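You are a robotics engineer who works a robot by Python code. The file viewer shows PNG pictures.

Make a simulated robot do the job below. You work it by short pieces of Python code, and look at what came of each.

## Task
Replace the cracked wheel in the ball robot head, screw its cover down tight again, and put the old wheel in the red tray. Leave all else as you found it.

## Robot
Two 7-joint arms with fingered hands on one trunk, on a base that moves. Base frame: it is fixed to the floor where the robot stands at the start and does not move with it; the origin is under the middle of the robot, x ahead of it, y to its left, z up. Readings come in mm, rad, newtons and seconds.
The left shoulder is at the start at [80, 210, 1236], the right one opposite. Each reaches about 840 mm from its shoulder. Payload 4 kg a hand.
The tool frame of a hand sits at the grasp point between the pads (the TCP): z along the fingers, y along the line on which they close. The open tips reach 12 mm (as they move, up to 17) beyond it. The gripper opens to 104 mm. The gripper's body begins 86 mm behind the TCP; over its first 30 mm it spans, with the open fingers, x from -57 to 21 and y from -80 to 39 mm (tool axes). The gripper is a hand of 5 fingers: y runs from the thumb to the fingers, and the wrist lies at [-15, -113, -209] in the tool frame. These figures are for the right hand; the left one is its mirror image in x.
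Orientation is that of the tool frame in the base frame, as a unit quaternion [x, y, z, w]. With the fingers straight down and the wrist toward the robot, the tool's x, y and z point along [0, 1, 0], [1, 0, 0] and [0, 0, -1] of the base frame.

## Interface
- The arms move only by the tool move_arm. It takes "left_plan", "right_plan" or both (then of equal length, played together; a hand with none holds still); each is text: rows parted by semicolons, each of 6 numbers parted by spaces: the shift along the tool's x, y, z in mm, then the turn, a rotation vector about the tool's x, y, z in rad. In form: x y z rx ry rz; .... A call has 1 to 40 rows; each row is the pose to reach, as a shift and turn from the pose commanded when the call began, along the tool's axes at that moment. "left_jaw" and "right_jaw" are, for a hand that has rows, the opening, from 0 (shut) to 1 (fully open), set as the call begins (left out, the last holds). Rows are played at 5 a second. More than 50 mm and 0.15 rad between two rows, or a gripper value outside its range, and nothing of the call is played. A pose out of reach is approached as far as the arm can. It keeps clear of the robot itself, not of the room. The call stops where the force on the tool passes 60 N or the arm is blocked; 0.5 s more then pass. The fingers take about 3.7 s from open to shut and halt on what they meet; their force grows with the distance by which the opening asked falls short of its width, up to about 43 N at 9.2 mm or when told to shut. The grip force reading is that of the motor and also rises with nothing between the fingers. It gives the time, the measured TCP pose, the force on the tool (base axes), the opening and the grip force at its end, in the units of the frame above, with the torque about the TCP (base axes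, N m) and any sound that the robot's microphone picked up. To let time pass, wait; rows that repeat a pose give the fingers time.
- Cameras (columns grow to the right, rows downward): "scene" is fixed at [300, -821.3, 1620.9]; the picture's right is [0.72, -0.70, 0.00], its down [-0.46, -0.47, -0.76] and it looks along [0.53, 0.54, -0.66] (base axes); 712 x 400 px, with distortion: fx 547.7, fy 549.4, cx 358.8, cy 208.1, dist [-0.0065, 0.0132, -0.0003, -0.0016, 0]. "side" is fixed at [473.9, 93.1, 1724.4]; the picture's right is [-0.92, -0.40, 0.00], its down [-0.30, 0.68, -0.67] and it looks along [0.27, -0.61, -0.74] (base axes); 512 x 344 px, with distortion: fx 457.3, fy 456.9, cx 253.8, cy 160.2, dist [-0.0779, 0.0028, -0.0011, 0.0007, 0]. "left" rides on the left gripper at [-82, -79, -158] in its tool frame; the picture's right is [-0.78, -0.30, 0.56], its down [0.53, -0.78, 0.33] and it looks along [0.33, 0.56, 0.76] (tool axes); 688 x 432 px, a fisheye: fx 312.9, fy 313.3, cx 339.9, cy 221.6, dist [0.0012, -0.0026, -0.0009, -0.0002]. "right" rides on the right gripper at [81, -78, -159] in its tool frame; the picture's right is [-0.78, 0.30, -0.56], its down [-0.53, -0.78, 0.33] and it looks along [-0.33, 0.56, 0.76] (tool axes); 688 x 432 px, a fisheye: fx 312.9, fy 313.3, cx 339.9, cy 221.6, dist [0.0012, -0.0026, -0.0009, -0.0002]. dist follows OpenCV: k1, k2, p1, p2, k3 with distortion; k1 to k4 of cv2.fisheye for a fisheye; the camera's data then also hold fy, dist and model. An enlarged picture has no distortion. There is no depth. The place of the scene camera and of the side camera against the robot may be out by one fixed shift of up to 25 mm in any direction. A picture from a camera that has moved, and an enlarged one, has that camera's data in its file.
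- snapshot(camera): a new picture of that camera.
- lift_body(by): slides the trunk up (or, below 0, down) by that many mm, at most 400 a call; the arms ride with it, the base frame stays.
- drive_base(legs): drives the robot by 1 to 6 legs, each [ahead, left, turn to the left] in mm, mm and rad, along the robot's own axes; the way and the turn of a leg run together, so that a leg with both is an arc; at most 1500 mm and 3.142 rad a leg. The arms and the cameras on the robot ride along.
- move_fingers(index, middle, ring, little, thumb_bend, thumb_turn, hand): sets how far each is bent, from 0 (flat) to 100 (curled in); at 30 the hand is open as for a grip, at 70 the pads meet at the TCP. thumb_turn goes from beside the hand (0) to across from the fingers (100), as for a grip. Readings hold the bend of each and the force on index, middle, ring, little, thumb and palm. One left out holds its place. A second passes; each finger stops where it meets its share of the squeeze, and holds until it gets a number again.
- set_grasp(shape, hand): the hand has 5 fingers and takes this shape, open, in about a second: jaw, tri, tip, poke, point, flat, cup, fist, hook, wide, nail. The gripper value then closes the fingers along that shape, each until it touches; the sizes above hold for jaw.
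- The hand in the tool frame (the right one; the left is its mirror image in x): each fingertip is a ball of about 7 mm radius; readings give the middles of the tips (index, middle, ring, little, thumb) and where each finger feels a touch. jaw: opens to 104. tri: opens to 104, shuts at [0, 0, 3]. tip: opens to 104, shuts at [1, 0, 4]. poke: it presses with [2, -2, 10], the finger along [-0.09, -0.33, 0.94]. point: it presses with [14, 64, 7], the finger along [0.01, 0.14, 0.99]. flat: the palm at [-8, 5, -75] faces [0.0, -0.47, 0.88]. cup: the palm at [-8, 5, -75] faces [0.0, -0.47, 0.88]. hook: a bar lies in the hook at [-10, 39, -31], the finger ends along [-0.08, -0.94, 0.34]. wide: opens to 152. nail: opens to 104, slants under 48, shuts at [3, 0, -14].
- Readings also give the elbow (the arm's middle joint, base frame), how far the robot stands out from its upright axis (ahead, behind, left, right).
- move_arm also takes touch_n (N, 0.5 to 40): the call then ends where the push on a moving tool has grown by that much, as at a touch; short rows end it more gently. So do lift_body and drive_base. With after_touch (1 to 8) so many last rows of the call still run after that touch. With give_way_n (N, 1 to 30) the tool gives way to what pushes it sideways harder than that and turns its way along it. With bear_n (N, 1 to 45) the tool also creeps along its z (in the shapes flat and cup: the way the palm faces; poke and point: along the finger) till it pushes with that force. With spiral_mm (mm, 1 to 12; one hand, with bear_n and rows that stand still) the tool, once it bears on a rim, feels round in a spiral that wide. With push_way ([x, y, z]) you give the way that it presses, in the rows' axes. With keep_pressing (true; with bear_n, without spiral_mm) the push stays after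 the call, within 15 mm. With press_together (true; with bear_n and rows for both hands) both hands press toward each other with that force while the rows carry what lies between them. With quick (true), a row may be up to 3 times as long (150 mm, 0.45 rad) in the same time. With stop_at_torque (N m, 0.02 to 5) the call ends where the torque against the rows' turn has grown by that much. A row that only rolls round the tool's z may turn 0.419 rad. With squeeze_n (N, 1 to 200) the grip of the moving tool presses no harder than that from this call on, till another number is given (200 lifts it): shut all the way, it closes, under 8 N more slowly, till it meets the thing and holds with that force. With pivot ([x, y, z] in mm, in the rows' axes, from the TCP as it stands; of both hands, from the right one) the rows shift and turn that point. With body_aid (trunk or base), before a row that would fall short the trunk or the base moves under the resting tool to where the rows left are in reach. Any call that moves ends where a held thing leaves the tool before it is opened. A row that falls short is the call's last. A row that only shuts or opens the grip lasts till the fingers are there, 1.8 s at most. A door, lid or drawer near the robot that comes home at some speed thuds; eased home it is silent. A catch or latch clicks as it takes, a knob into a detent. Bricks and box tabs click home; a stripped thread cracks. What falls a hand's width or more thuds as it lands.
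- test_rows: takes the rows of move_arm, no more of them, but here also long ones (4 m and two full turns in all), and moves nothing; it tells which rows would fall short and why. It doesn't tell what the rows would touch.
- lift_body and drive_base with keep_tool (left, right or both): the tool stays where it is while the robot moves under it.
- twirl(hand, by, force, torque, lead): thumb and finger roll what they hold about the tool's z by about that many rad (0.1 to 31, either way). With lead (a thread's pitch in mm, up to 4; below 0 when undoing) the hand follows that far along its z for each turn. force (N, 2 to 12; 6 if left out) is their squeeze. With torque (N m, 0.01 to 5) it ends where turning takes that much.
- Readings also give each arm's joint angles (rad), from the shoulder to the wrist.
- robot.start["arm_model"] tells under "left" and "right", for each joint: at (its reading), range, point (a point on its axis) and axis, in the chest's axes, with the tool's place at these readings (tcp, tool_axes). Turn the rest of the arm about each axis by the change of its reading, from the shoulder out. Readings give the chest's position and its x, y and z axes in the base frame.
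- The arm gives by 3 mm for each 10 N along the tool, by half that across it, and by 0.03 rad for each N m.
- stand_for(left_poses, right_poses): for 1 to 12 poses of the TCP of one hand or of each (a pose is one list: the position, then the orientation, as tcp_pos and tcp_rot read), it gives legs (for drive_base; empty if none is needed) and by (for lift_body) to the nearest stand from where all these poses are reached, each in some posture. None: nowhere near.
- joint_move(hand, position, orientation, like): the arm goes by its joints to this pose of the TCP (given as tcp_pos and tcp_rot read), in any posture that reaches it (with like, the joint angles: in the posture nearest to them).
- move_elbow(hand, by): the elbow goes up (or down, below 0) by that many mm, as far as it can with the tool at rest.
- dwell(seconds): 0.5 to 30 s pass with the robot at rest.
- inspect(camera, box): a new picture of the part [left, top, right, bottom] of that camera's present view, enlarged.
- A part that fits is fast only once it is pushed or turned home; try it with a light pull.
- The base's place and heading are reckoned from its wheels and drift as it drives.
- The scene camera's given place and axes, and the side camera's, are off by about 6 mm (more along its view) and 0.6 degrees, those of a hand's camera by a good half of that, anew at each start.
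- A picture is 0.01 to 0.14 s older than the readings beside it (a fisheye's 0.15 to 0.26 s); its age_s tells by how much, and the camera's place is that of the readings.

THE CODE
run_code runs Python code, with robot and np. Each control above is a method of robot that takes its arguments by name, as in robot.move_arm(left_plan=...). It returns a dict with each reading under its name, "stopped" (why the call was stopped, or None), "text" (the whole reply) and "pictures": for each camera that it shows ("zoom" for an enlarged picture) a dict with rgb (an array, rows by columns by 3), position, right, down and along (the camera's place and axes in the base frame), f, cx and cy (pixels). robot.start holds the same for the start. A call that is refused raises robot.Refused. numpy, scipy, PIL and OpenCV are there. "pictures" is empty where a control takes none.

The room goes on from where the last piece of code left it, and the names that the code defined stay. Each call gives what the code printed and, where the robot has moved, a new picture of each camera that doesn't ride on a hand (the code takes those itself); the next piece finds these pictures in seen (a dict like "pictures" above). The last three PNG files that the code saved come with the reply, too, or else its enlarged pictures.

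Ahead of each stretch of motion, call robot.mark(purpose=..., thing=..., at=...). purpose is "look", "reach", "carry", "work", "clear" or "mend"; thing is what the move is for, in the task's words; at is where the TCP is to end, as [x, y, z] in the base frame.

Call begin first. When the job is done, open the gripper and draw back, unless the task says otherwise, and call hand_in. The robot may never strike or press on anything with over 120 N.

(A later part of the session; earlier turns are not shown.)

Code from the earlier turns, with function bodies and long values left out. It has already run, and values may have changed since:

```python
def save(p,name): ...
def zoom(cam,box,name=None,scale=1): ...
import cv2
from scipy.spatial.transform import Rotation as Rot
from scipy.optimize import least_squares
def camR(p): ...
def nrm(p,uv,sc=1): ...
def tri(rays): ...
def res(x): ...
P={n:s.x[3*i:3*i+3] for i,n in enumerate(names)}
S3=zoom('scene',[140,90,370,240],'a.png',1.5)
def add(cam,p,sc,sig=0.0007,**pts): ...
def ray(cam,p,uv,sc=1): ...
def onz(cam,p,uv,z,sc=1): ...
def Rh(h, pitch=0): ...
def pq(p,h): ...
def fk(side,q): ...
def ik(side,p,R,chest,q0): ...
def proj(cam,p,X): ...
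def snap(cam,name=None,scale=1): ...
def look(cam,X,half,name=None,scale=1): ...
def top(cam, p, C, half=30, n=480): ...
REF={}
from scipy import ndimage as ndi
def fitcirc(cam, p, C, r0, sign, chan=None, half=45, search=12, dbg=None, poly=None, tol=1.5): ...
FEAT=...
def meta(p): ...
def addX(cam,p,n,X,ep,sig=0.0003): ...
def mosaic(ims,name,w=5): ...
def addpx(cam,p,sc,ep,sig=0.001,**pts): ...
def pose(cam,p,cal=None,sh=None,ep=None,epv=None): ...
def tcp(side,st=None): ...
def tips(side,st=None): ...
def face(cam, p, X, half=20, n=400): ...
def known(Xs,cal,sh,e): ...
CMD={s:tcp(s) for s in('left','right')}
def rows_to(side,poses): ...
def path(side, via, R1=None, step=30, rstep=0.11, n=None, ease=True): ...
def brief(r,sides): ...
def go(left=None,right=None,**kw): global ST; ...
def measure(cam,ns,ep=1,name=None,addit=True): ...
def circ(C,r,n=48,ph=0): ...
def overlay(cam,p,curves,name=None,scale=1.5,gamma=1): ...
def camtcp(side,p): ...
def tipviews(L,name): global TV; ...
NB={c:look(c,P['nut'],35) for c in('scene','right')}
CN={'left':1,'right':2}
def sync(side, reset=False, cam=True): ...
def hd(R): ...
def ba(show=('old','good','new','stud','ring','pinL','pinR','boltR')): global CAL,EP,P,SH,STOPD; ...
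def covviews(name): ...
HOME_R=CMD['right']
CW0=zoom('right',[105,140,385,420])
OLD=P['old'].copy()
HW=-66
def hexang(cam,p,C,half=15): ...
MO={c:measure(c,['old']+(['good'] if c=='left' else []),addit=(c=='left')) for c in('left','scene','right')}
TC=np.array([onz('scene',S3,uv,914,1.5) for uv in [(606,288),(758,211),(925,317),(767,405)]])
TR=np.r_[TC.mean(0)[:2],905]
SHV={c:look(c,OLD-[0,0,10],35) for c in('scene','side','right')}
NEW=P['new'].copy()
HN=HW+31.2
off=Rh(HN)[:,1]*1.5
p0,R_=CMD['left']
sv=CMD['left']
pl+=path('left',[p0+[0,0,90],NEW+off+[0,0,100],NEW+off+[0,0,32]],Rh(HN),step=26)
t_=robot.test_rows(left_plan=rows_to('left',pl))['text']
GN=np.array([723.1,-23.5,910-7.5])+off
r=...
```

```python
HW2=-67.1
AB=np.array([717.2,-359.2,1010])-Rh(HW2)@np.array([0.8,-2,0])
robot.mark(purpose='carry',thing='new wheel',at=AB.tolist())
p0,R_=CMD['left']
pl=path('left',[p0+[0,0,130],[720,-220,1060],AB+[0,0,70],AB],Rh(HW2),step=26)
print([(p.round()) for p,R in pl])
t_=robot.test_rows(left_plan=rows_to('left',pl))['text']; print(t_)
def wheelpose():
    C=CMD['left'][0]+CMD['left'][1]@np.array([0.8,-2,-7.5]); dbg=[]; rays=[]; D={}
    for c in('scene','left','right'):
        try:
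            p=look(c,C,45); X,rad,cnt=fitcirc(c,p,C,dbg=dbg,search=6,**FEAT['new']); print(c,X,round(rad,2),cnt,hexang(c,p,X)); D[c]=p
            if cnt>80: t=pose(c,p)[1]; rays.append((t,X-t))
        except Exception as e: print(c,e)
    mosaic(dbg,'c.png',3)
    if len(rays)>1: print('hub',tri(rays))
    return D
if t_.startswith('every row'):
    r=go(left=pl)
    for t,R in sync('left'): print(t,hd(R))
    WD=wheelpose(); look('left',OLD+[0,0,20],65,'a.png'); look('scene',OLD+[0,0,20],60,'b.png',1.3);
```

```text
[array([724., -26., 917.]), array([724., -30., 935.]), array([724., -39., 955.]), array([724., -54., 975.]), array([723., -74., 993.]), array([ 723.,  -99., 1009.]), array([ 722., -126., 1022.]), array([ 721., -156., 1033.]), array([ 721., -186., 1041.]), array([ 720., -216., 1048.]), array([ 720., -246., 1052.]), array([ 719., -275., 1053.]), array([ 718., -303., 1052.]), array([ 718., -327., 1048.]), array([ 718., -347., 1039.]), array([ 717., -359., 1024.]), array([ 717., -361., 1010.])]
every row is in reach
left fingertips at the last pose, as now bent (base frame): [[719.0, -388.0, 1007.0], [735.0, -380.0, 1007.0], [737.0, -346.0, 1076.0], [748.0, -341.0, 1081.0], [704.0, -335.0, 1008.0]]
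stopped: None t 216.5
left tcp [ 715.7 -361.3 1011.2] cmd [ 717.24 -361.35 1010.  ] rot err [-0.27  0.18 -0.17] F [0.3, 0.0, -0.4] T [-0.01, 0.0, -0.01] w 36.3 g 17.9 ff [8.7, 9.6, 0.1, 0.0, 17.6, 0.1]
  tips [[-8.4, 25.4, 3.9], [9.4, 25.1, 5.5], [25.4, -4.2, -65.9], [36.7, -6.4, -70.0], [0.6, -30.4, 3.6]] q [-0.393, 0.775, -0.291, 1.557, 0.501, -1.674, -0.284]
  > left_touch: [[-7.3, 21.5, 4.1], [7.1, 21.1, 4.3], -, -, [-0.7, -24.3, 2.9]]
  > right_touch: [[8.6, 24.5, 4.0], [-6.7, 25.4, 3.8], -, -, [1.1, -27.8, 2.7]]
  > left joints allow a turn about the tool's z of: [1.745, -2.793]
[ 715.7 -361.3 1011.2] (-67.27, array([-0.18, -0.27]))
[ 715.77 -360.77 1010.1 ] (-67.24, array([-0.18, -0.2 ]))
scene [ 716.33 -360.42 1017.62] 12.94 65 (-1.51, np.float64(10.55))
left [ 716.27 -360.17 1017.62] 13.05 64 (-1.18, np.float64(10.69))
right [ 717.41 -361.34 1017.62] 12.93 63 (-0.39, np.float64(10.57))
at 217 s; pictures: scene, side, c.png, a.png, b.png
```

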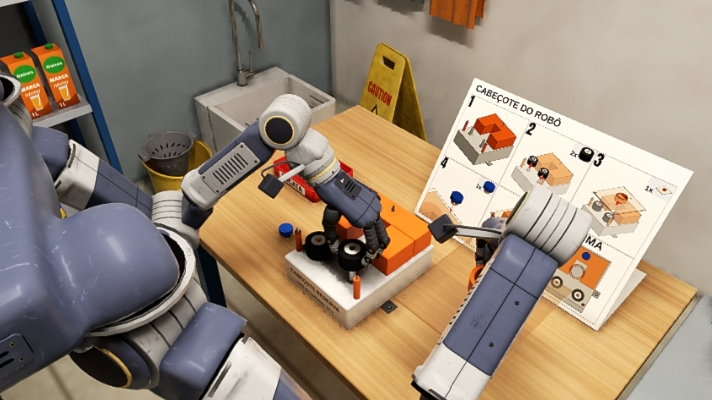

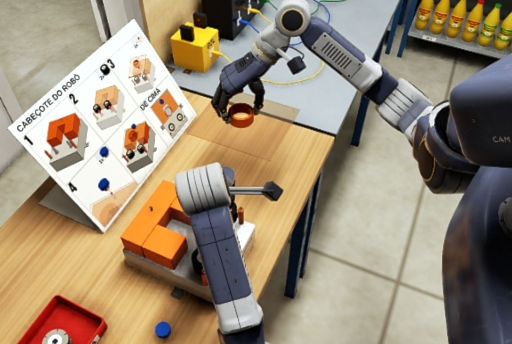

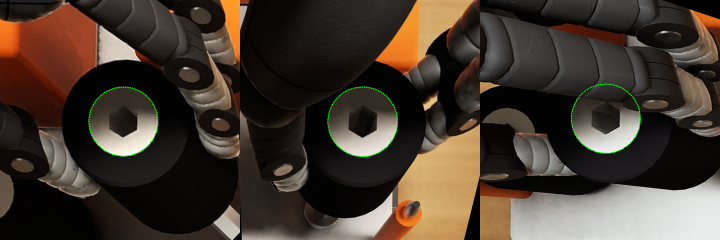

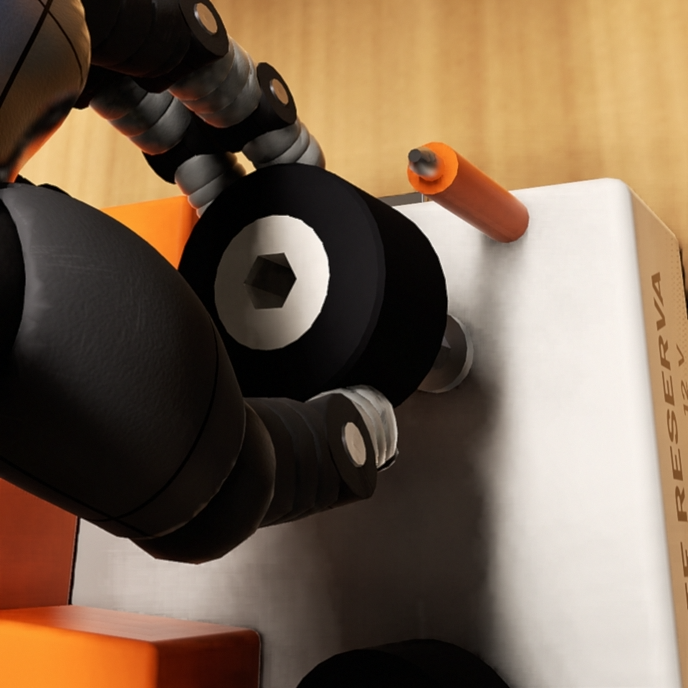

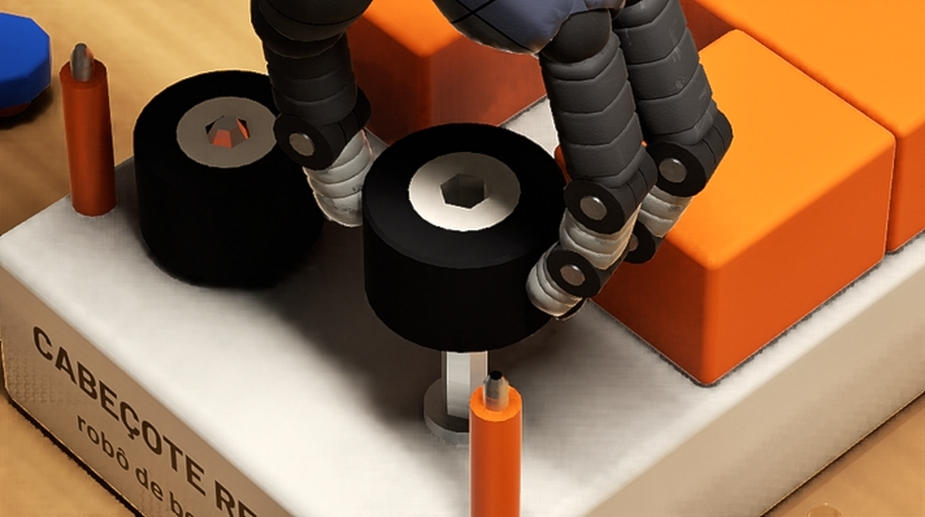

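```python
p0,R_=CMD['left']; q=p0+[0.8,1.2,0]; R1_=Rh(HW2)
robot.mark(purpose='work',thing='new wheel',at=[float(q[0]),float(q[1]),966])
r=go(left=[(q-[0,0,3*i],R1_) for i in range(1,18)],touch_n=8)
print(camtcp('left',snap('left')))
WD=wheelpose(); look('left',OLD,65,'a.png'); look('scene',OLD,60,'b.png',1.3);
```

```text
planned [ 717.77 -360.1   959.12]
stopped: stopped in row 17 (left hand): the force on the tool changed by as much as was asked; the commanded pose now lies on the row's line, as far along as the tool got t 220.7
left tcp [ 718.8 -360.6  966.7] cmd [ 718.8 -360.6  966.7] rot err [0. 0. 0.] F [0.8, 1.1, 1.5] T [0.01, 0.03, -0.01] w 36.3 g 18.3 ff [9.3, 9.5, 0.0, 0.0, 18.1, 0.1]
  tips [[-8.4, 25.4, 3.9], [9.4, 25.1, 5.5], [25.4, -4.2, -65.9], [36.7, -6.4, -70.0], [-0.6, -30.3, 3.4]] q [-0.38, 0.677, -0.305, 1.532, 0.478, -1.566, -0.337]
  > left_touch: [[-7.7, 20.9, 4.2], [6.8, 20.7, 3.7], -, -, [-1.9, -25.0, 3.2]]
  > right_touch: [[8.2, 25.2, 4.0], [-8.7, 27.1, 3.9], -, -, [-0.6, -27.6, 3.8]]
  > left joints allow a turn about the tool's z of: [1.92, -2.967]
  > stopped in row 17 (left hand): the force on the tool changed by as much as was asked; the commanded pose now lies on the row's line, as far along as the tool got
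[ 717.4  -360.41  965.44]
scene [ 717.25 -359.67  974.19] 12.95 67 (-1.61, np.float64(10.66))
left [ 717.44 -358.99  974.19] 12.94 66 (-1.48, np.float64(10.72))
right [ 717.72 -359.56  974.19] 12.95 63 (-1.38, np.float64(10.72))
at 221 s; pictures: scene, side, c.png, a.png, b.png
```

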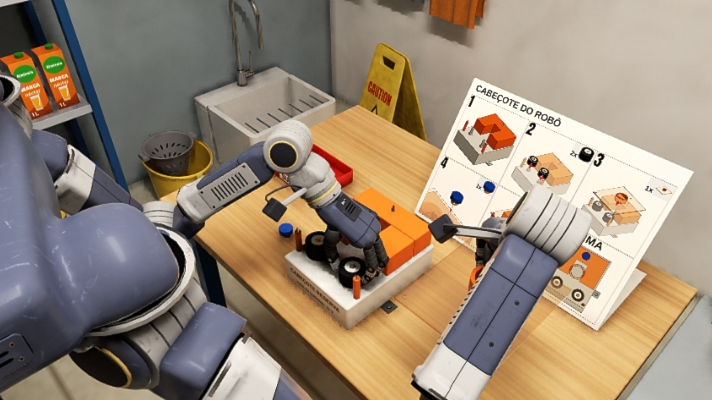

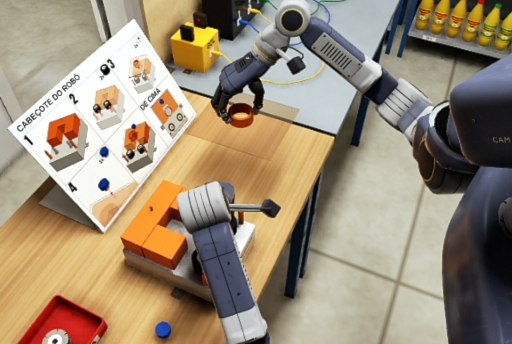

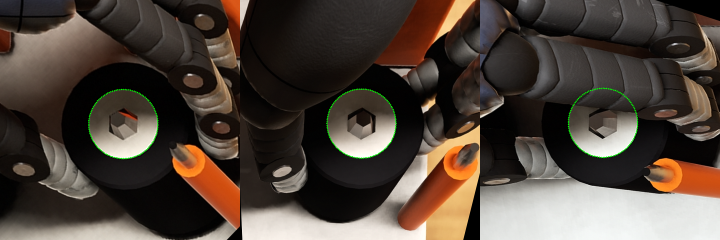

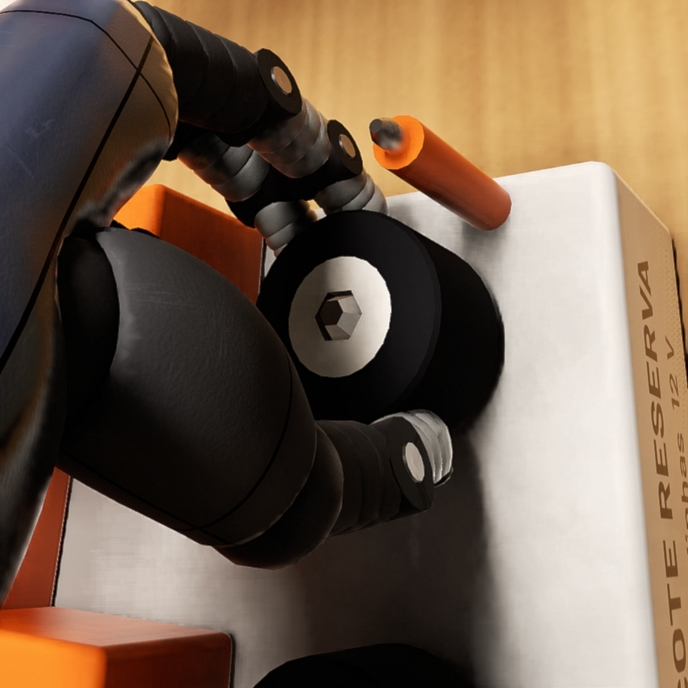

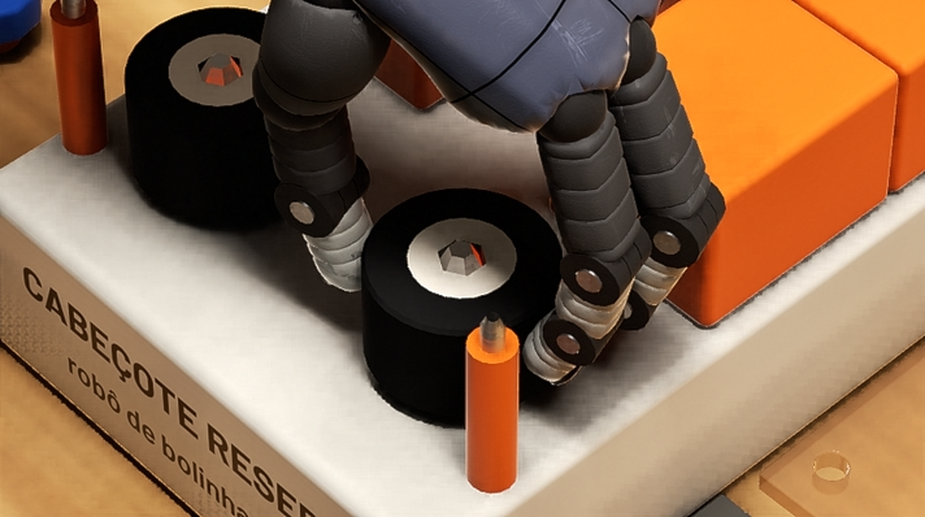

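```python
CMD['left']=(np.array([717.8,-360.2,965.9]),Rh(HW2)); CN['left']=4
robot.mark(purpose='work',thing='new wheel',at=[717.8,-360.2,965])
r=go(left=[CMD['left']]*6,bear_n=16)
print(camtcp('left',snap('left')))
pn=look('scene',OLD,42); pr_=look('right',OLD,42)
print('scene new',fitcirc('scene',pn,OLD,**FEAT['new']),'old',MO['scene']['old'][0])
print('right new',fitcirc('right',pr_,OLD,**FEAT['new']),'old',MO['right']['old'][0])
mosaic([face('scene',p,OLD,18,500)[0] for p in (MO['scene']['old'][1],pn)],'a.png',2)
```

```text
planned [ 717.8 -360.2  965.9]
stopped: None t 222.1
left tcp [ 718.7 -359.2  964. ] cmd [ 718.7 -359.2  964. ] rot err [0. 0. 0.] F [-0.4, 0.4, 13.8] T [0.03, 0.04, -0.02] w 37.2 g 17.9 ff [9.0, 9.5, 0.0, 0.0, 19.1, 0.1]
  tips [[-8.4, 25.4, 3.9], [8.9, 24.1, 2.8], [25.4, -4.2, -65.9], [36.7, -6.4, -70.0], [-0.6, -30.3, 3.4]] q [-0.379, 0.668, -0.305, 1.531, 0.478, -1.548, -0.346]
  > left_mean force: [0.18, 1.21, 12.0]
  > left_touch: [[-8.7, 20.0, 4.6], [7.3, 20.1, 2.6], -, -, [-1.3, -26.3, 3.1]]
  > right_mean force: [0.01, -0.11, -1.93]
  > right_touch: [[8.5, 24.9, 3.2], [-8.0, 25.9, 4.1], -, -, [-0.1, -28.3, 3.8]]
  > left joints allow a turn about the tool's z of: [1.92, -2.967]
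[ 718.25 -360.06  963.23]
scene new (array([ 717.57, -359.33,  973.57]), np.float64(12.973284735899693), 64) old [ 717.32 -359.16  973.57]
right new (array([ 717.57, -360.15,  973.57]), np.float64(12.986660537056537), 62) old [ 717.81 -359.35  973.57]
at 222 s; pictures: scene, side, a.png
```

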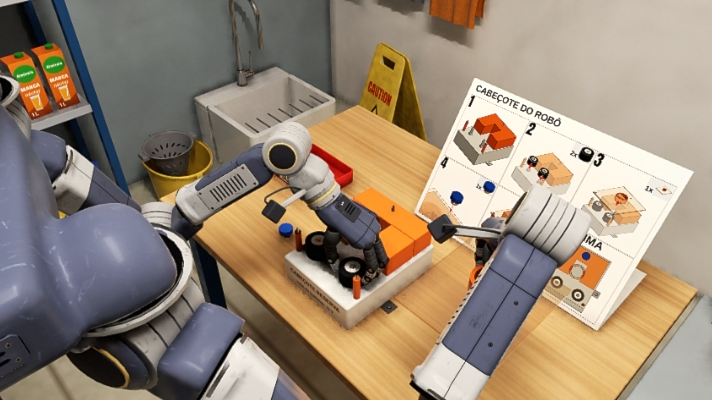

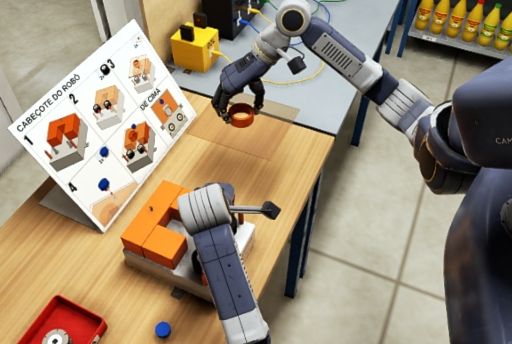

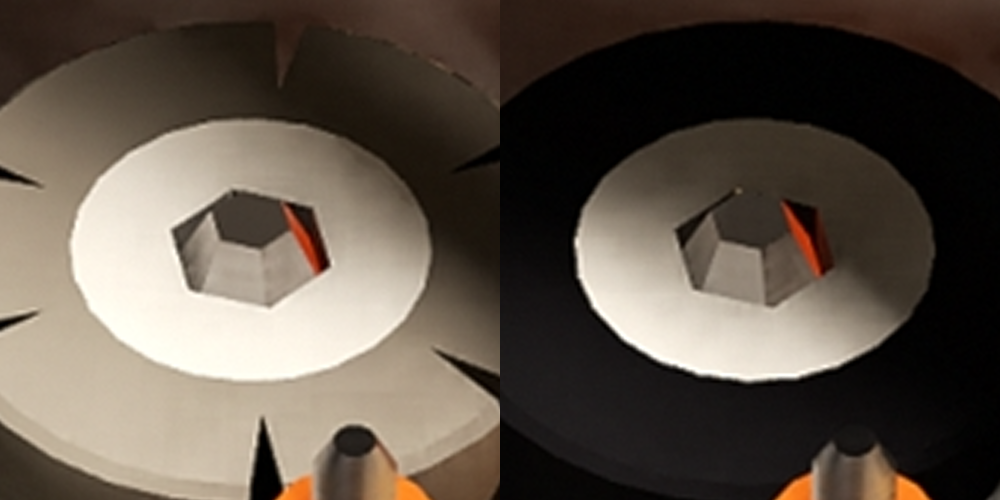

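```python
from scipy.spatial import ConvexHull
def nutpts(x):
    # x: top centre xyz, phase, tilt x, tilt y (deg)
    R=Rot.from_rotvec(np.radians([x[4],x[5],0])).as_matrix()
    return np.vstack([circ([0,0,0],NR,10,x[3])[:-1],circ([0,0,-NT],NR,10,x[3])[:-1]])@R.T+x[:3]
NR,NT=15.0,11.0
def nutedge(cam,p,C):
    im=np.asarray(p['rgb']).astype(np.float32); im=cv2.GaussianBlur(im,(0,0),0.7)
    m=((im[...,2]-im[...,0])>0.18*(im[...,2]+im[...,0])+6)&(im[...,2]>1.25*im[...,1])
    lab,n=ndi.label(m); uv=proj(cam,p,np.array(C)-[0,0,4])[0]; cs=ndi.center_of_mass(m,lab,range(1,n+1)); ar=ndi.sum(m,lab,range(1,n+1))
    k=np.argmax([a/(30+np.hypot(c[1]-uv[0],c[0]-uv[1]))**2 for a,c in zip(ar,cs)])+1
    c=max(cv2.findContours((lab==k).astype(np.uint8),cv2.RETR_EXTERNAL,cv2.CHAIN_APPROX_NONE)[0],key=len)[:,0].astype(float)
    return c[::max(1,len(c)//150)]
def nutfit(D,C,name=None,tilt=True):
    E={c:nutedge(c,p,C) for c,p in D.items()}
    S={c:np.linalg.norm(np.diff(proj(c,p,circ(C,10,8)),axis=0),axis=1).max()/7.65 for c,p in D.items()}
    def f(x):
        r=[x[4:6]/(30 if tilt else .01),(x[:3]-C)/30]
        for c,p in D.items():
            eq=ConvexHull(proj(c,p,nutpts(x))).equations; r.append((E[c]@eq[:,:2].T+eq[:,2]).max(1)/S[c]+0.08)
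        return np.concatenate(r)
    s=min((least_squares(f,least_squares(f,np.r_[C,ph,0,0],loss='soft_l1',f_scale=.4).x,loss='cauchy',f_scale=.15) for ph in(0,12,24)),key=lambda s:s.cost)
    if name:
        ims=[]
        for c,p in D.items():
            V=nutpts(s.x); q=dict(p); q['rgb']=overlay(c,p,[V[list(range(10))+[0]],V[list(range(10,20))+[10]]],None,1); ims.append(face(c,q,s.x[:3]-[0,0,12],32,420)[0])
        mosaic(ims,name,len(ims))
    print('nut',s.x,'inliers',(np.abs(s.fun)<.25).mean().round(2)); return s.x
nutfit({c:REF[c,'nut'] for c in('scene','side')}|{'right':NB['right']},P['nut']+[0,0,1],'b.png')
C=np.array([745,-140,900.5])
NX=nutfit({c:look(c,C,35) for c in('scene','side')},C,'a.png')
CW2=zoom('right',[105,140,385,420])
mosaic([CW0['rgb'].astype(np.uint8),CW2['rgb'].astype(np.uint8)],'c.png',2)
```

```text
nut [ 861.33 -317.66 1010.11   37.45   -0.02    4.4 ] inliers 0.51
nut [ 742.5  -138.04  900.45   11.91  -14.54  -17.44] inliers 0.42
at 222 s; pictures: b.png, a.png, c.png
```

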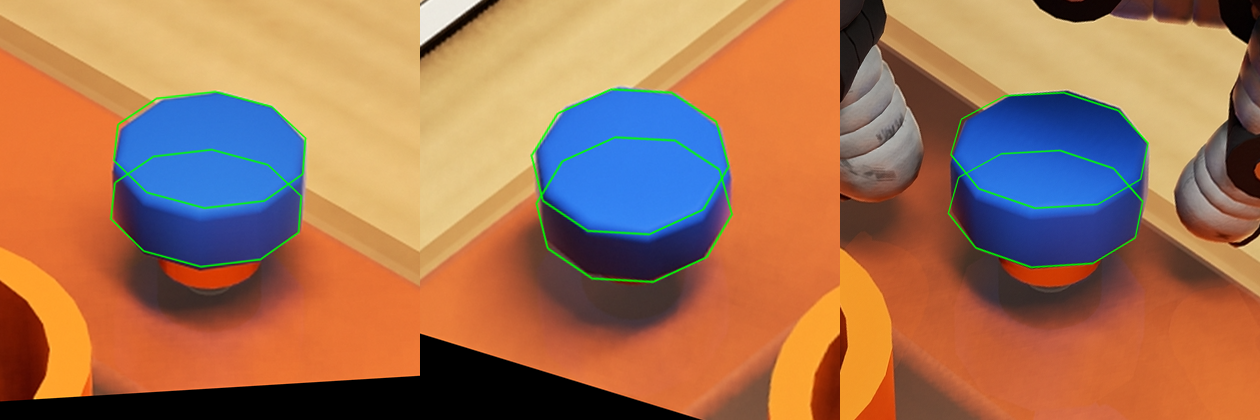

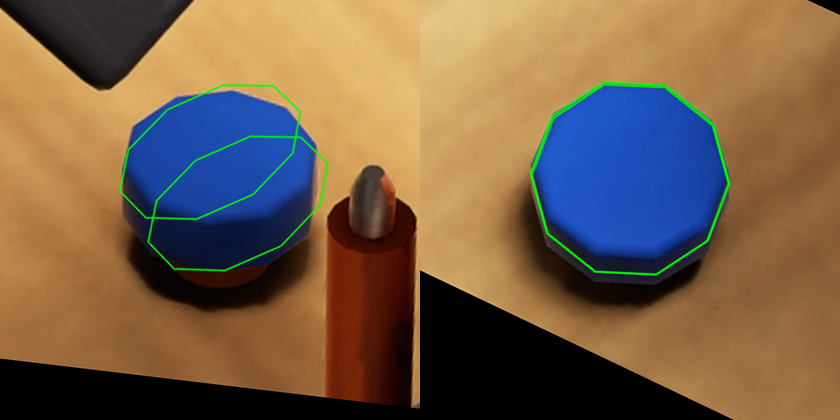

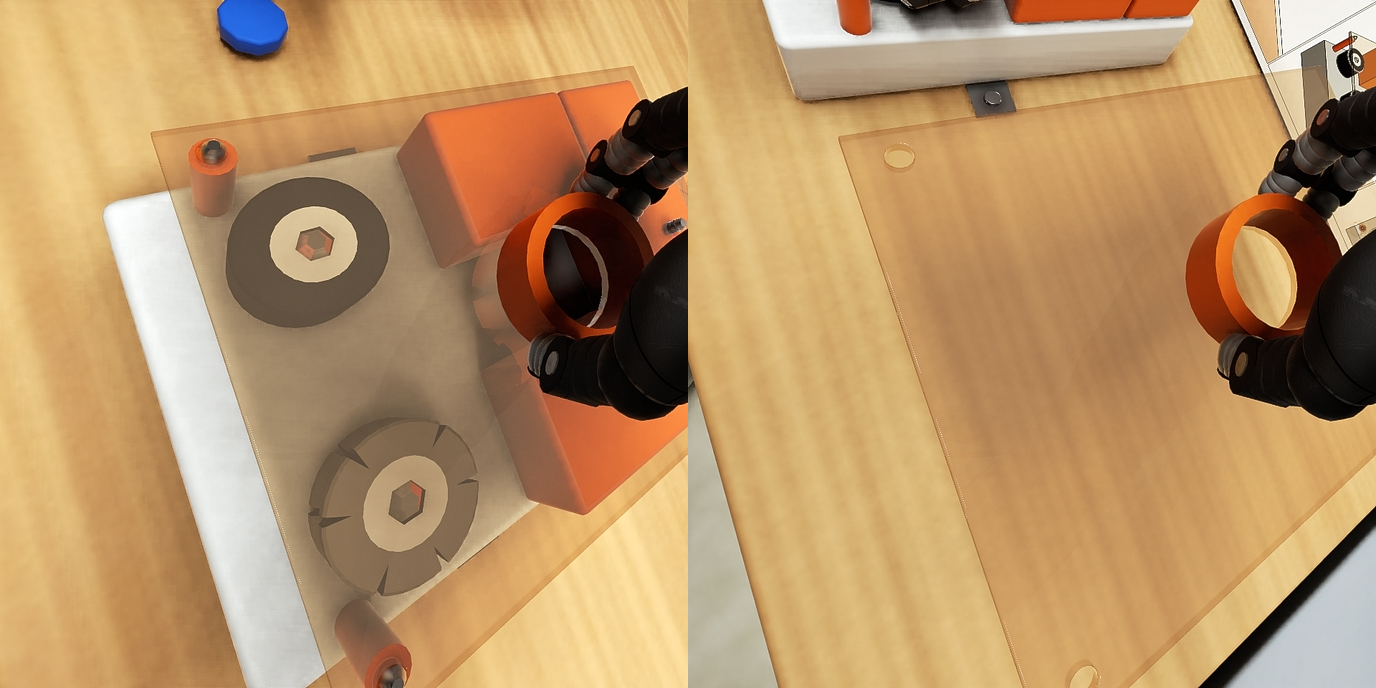

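```python
CMD['left']=(np.array([718.2,-359.9,963.0]),Rh(HW2)); CN['left']=0
HV=HOME_R[0]+[0,0,21]
robot.mark(purpose='carry',thing='cover',at=HV.tolist())
p0,R_=CMD['left']
pl=[(p0+[0,0,1],R_),(p0+[0,0,2],R_),(p0+[0,0,2],R_),(p0+[0,0,3],R_),(p0+[0,0,12],R_),(p0+[0,0,28],R_)]
sv=CMD['left']; CMD['left']=pl[-1]; pl+=path('left',[p0+[0,0,125],[742,-138,1070],[742,-138,985]],Rh(-40),n=14); CMD['left']=sv
pl+=[pl[-1]]*1
p0,R_=CMD['right']
pr=[(p0,R_)]*9+path('right',[HV+[0,-10,45],HV],HOME_R[1],n=12)
print([round(a[0][1]-b[0][1]) for a,b in zip(pl,pr)])
t_=robot.test_rows(left_plan=rows_to('left',pl),right_plan=rows_to('right',pr))['text']; print(t_)
if t_.startswith('every row'):
    r=go(left=pl,right=pr,left_jaw=0.6)
    for s_ in('left','right'):
        for t,R in sync(s_): print(s_,t,hd(R))
    CW3=zoom('right',[105,140,385,420],'a.png',1.5); LW=look('left',[780,-310,1000],135,'b.png',1.5); SW=look('side',[780,-315,1000],130,'c.png',2.4)
```

```text
[215, 215, 215, 215, 215, 215, 216, 222, 235, 239, 243, 246, 246, 245, 241, 235, 226, 215, 200, 185, 178]
every row is in reach
left fingertips at the last pose, as now bent (base frame): [[755.0, -161.0, 973.0], [766.0, -147.0, 974.0], [754.0, -116.0, 1043.0], [761.0, -106.0, 1047.0], [718.0, -120.0, 974.0]]
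right fingertips at the last pose, as now bent (base frame): [[809.0, -289.0, 1024.0], [821.0, -304.0, 1024.0], [805.0, -337.0, 1094.0], [811.0, -347.0, 1098.0], [766.0, -337.0, 1025.0]]
stopped: None t 227.4
left tcp [ 741.  -139.4  977.3] cmd [ 742. -138.  985.] rot err [-0.06 -0.15 -0.35] F [0.4, 0.3, 0.4] T [-0.03, -0.01, 0.01] w 63.4 g 0.1 ff [0.0, 0.0, 0.0, 0.0, 0.0, 0.0]
  tips [[-8.6, 38.1, 4.1], [8.9, 37.7, 3.5], [26.1, -6.9, -54.2], [36.0, -8.5, -62.0], [0.1, -39.7, 3.2]] q [0.012, 0.454, -0.131, 1.92, 0.401, -1.778, -0.372]
right tcp [ 792.1 -315.7 1027.8] cmd [ 792.9 -315.9 1027.7] rot err [-0.31  0.15 -0.05] F [0.2, 0.1, -3.2] T [0.01, -0.02, 0.02] w 46.1 g 14.2 ff [6.9, 6.0, 0.1, 0.0, 13.5, 0.1]
  tips [[7.8, 29.6, 4.3], [-9.4, 30.5, 3.6], [-24.8, -4.5, -65.8], [-36.9, -6.1, -70.3], [-0.3, -33.0, 2.9]] q [0.625, 1.114, -1.119, 1.717, 1.021, -1.405, 0.154]
  > right_touch: [[7.9, 25.6, 4.0], [-7.7, 25.6, 3.2], -, -, [-0.5, -28.0, 3.2]]
  > left joints allow a turn about the tool's z of: [3.142, -3.84]
  > right joints allow a turn about the tool's z of: [2.967, -2.793]
left [ 741.  -139.4  977.3] (-40.35, array([ 0.15, -0.06]))
left [ 740.69 -138.55  978.08] (-40.24, array([ 0.09, -0.02]))
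right [ 792.1 -315.7 1027.8] (39.95, array([-0.15, -0.31]))
right [ 792.22 -318.24 1026.95] (39.87, array([-0.18, -0.44]))
at 227 s; pictures: scene, side, a.png, b.png, c.png
```

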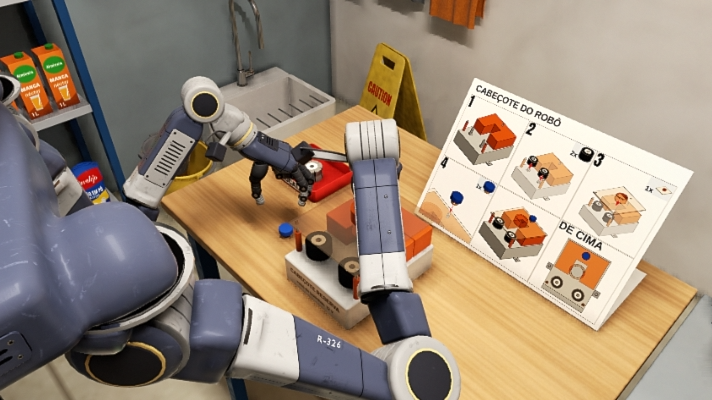

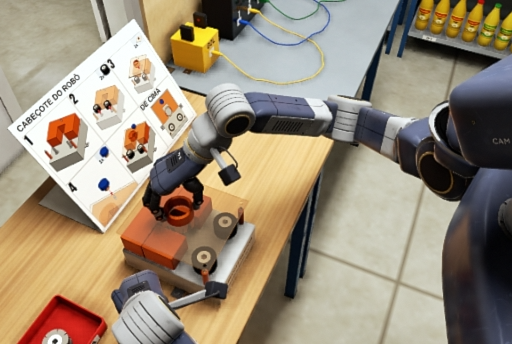

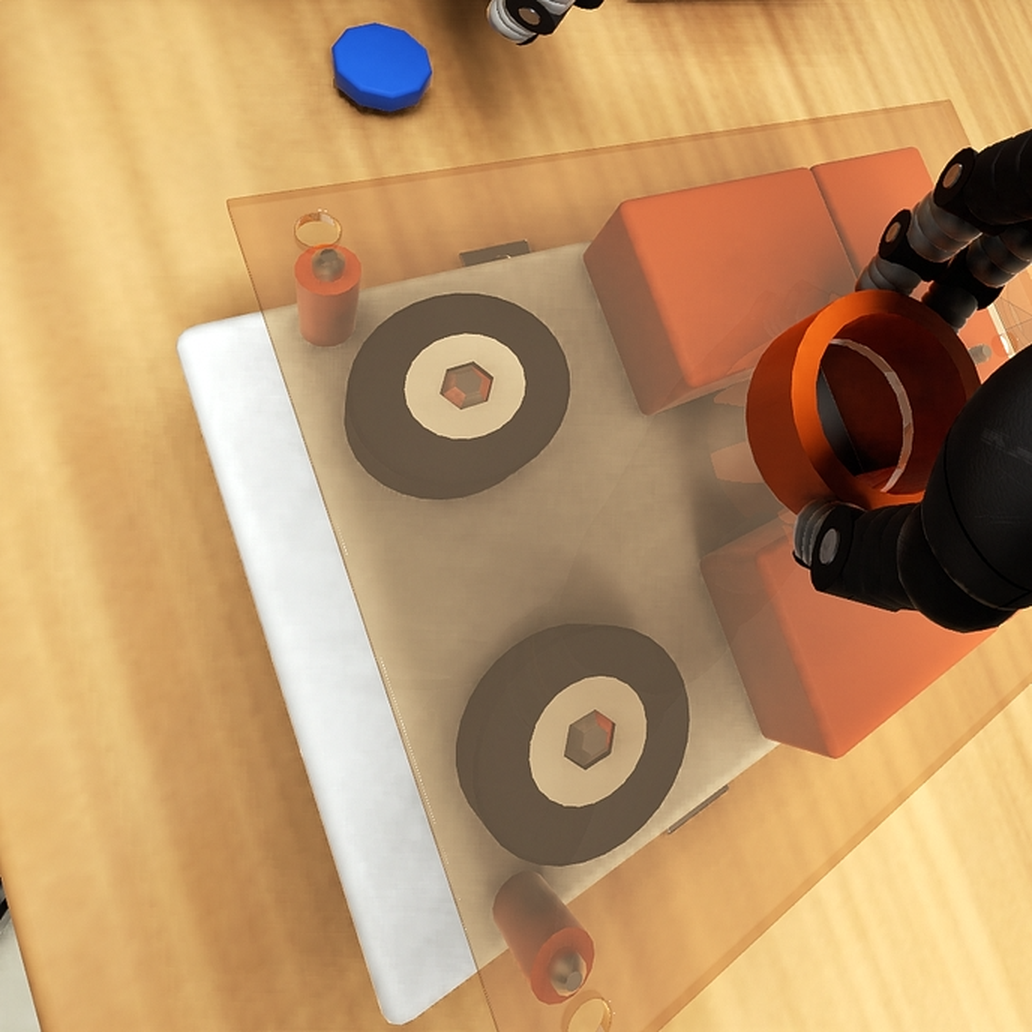

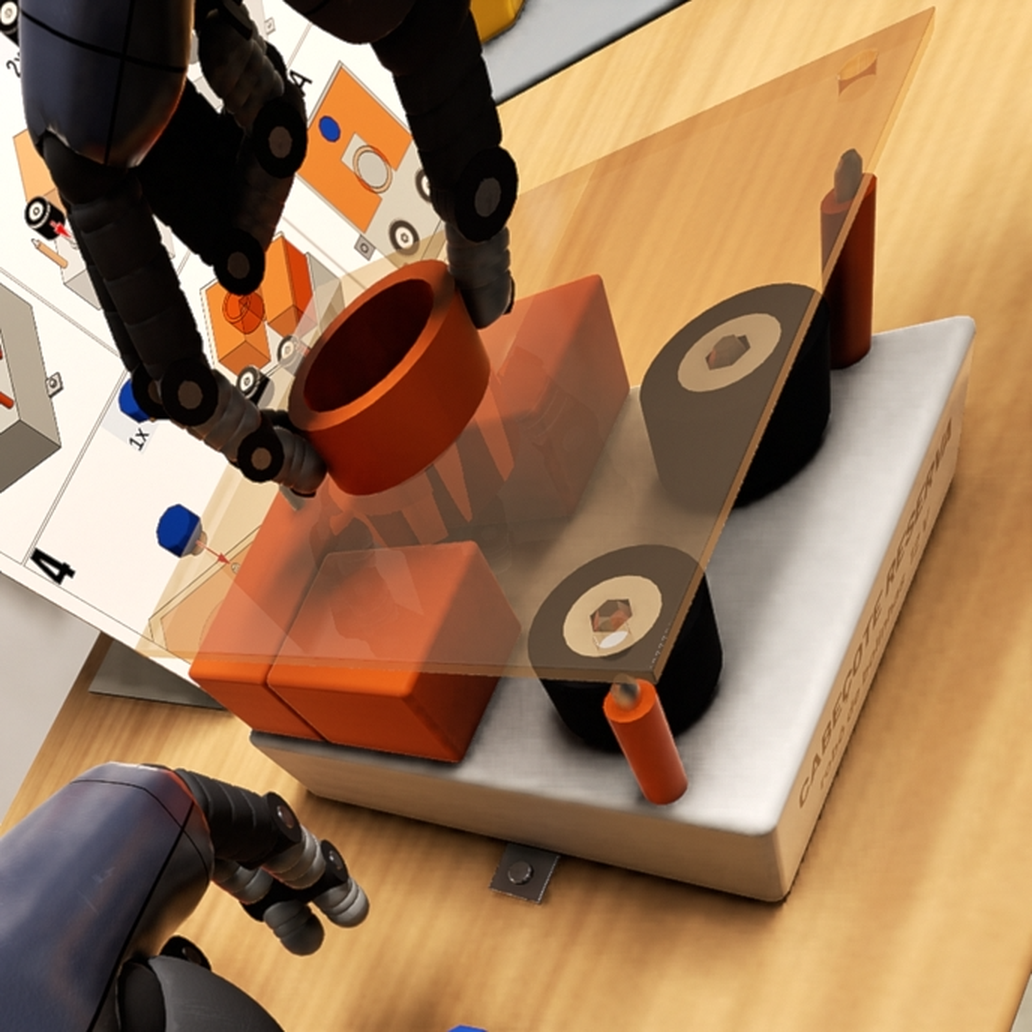

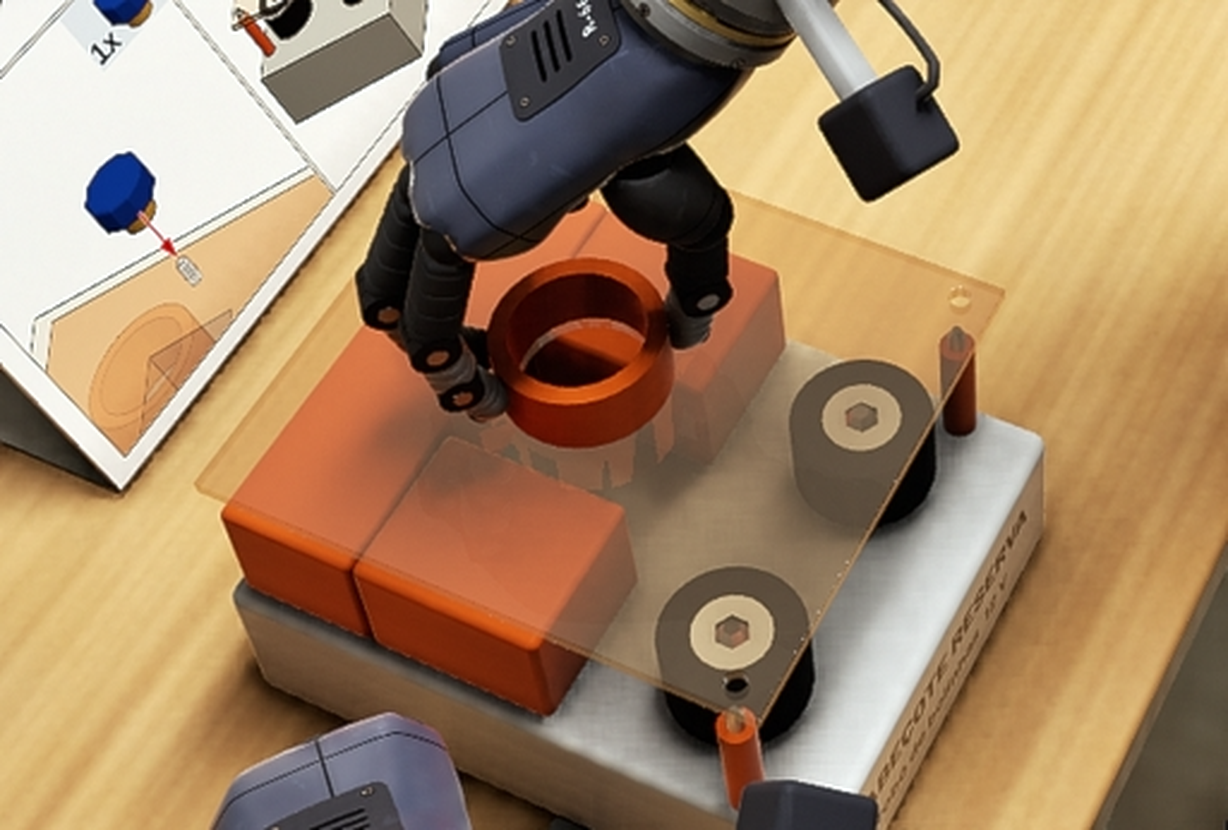

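```python
def pinviews(h,name):
    global PV
    PV={};ims=[]
    for n in('pinL','pinR'):
        for c in('right','left','side','scene'):
            C=P[n]+[0,0,h/2]; p=look(c,C,22); im,ex,ey=face(c,p,C,16,320); PV[n,c]=(p,C,ex,ey)
            R,t=pose(c,p); d=(C-t)/np.linalg.norm(C-t)
            def px(X):
                X=np.atleast_2d(X); W=t+(X-t)*(((C-t)@d)/((X-t)@d))[:,None]; return np.c_[(W-C)@ex,(W-C)@ey]*10+159.5
            for cu in (circ(np.r_[P[n][:2],994.5],1.4),circ(np.r_[P[n][:2],994.5+h],3.7)):
                for u in px(cu)[::3]: cv2.circle(im,(int(round(u[0])),int(round(u[1]))),1,(0,255,0),-1)
            ims.append(im)
    mosaic(ims,name,4)
pinviews(16,'a.png')
C=P['ring']+[0,0,21]; rays=[]
for c in('right','left','side'):
    p=look(c,C,42); X,rad,cnt=fitcirc(c,p,C,search=5,**FEAT['ring']); print(c,X-C,rad,cnt)
    measure(c,['old','good'],addit=False)
```

```text
right [-0.5  -2.37  0.  ] 21.636559630846236 53
right old [ 1.3  -2.46  0.  ] 12.92 120
right good [ 1.56 -2.65  0.  ] 12.9 120
left [ 1.56 -2.48  0.  ] 22.067930786005267 76
left old [ 1.47 -2.39  0.  ] 13.1 120
left good [ 1.78 -1.35  0.  ] 13.12 120
side [-1.45 -0.38  0.  ] 21.82354607739002 70
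side old [-0.43  0.03  0.  ] 12.98 120
side good [0.02 0.03 0.  ] 12.98 120
at 227 s; pictures: a.png
```

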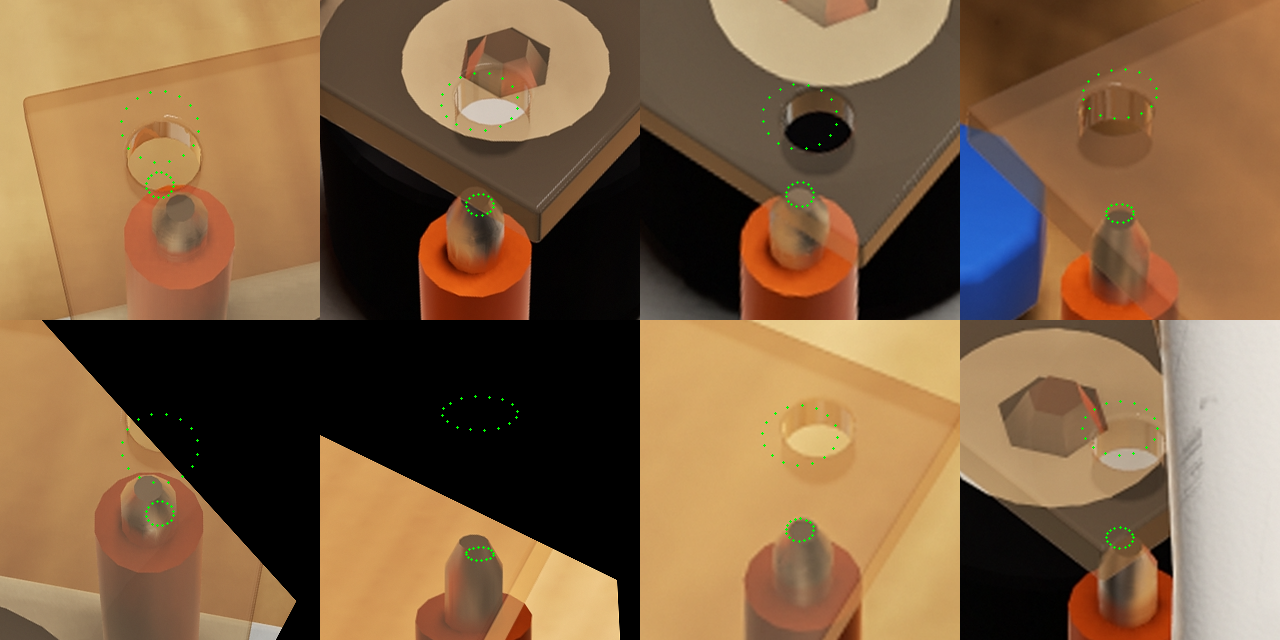

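```python
def holeoff(n,D):
    rays=[]; T=np.r_[P[n][:2],994.5]
    for c,(pt,ho) in D.items():
        p,C,ex,ey=PV[n,c]; t=pose(c,p)[1]
        W=lambda u:C+ex*(u[0]-159.5)/10+ey*(u[1]-159.5)/10
        d=W(pt)-t; d/=np.linalg.norm(d); sh=(T-t)-d*((T-t)@d)
        rays.append((t+sh,W(ho)-t))
    X,e=tri(rays); print(n,X-T,np.round(e,2)); return X-T
a=holeoff('pinL',dict(right=((179,208),(163,153)),left=((155,197),(173,94)),side=((158,197),(178,119)),scene=((160,216),(156,108))))
b=holeoff('pinR',dict(side=((163,209),(178,107)),scene=((167,222),(168,123))))
print(CMD['right'][0],hd(CMD['right'][1]))
```

```text
pinL [-1.64 -0.72 16.39] [0.77 0.04 0.27 0.64]
pinR [-1.07 -1.25 16.29] [0.03 0.03]
[ 792.75 -316.11 1027.64] (39.98, array([-0.03, -0.08]))
at 227 s; pictures: none, as the robot has not moved
```

```python
p0,R_=CMD['right']; q=p0+[1.3,0.65,0]; R1_=Rot.from_euler('z',-0.2,degrees=True).as_matrix()@R_
robot.mark(purpose='carry',thing='cover',at=[float(q[0]),float(q[1]),1006.5])
r=go(right=[(q-[0,0,2*i],R1_) for i in range(1,15)],touch_n=5)
print(camtcp('right',snap('right')))
pinviews(-5,'a.png'); CV2=covviews('b.png'); look('left',[780,-310,990],135,'c.png',1.2);
```

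```text
planned [ 794.05 -315.46  999.64]
stopped: stopped in row 13 (right hand): the force on the tool changed by as much as was asked; the commanded pose now lies on the row's line, as far along as the tool got t 230.6
right tcp [ 793.7 -315.4 1007.1] cmd [ 793.7 -315.4 1007.1] rot err [0. 0. 0.] F [0.3, -0.6, -1.6] T [0.03, -0.03, -0.04] w 46.8 g 13.8 ff [6.9, 6.7, 0.0, 0.0, 14.0, 0.0]
  tips [[7.8, 29.6, 4.3], [-9.0, 29.6, 3.7], [-24.8, -4.5, -65.8], [-36.9, -6.1, -70.3], [-0.3, -33.0, 2.9]] q [0.634, 1.063, -1.148, 1.709, 0.981, -1.368, 0.134]
  > right_touch: [[9.0, 24.6, 4.4], [-6.6, 26.6, 4.5], -, -, [0.0, -28.2, 2.9]]
  > right joints allow a turn about the tool's z of: [2.967, -2.793]
  > stopped in row 13 (right hand): the force on the tool changed by as much as was asked; the commanded pose now lies on the row's line, as far along as the tool got
[ 794.05 -315.32 1006.74]
at 231 s; pictures: scene, side, a.png, b.png, c.png
```

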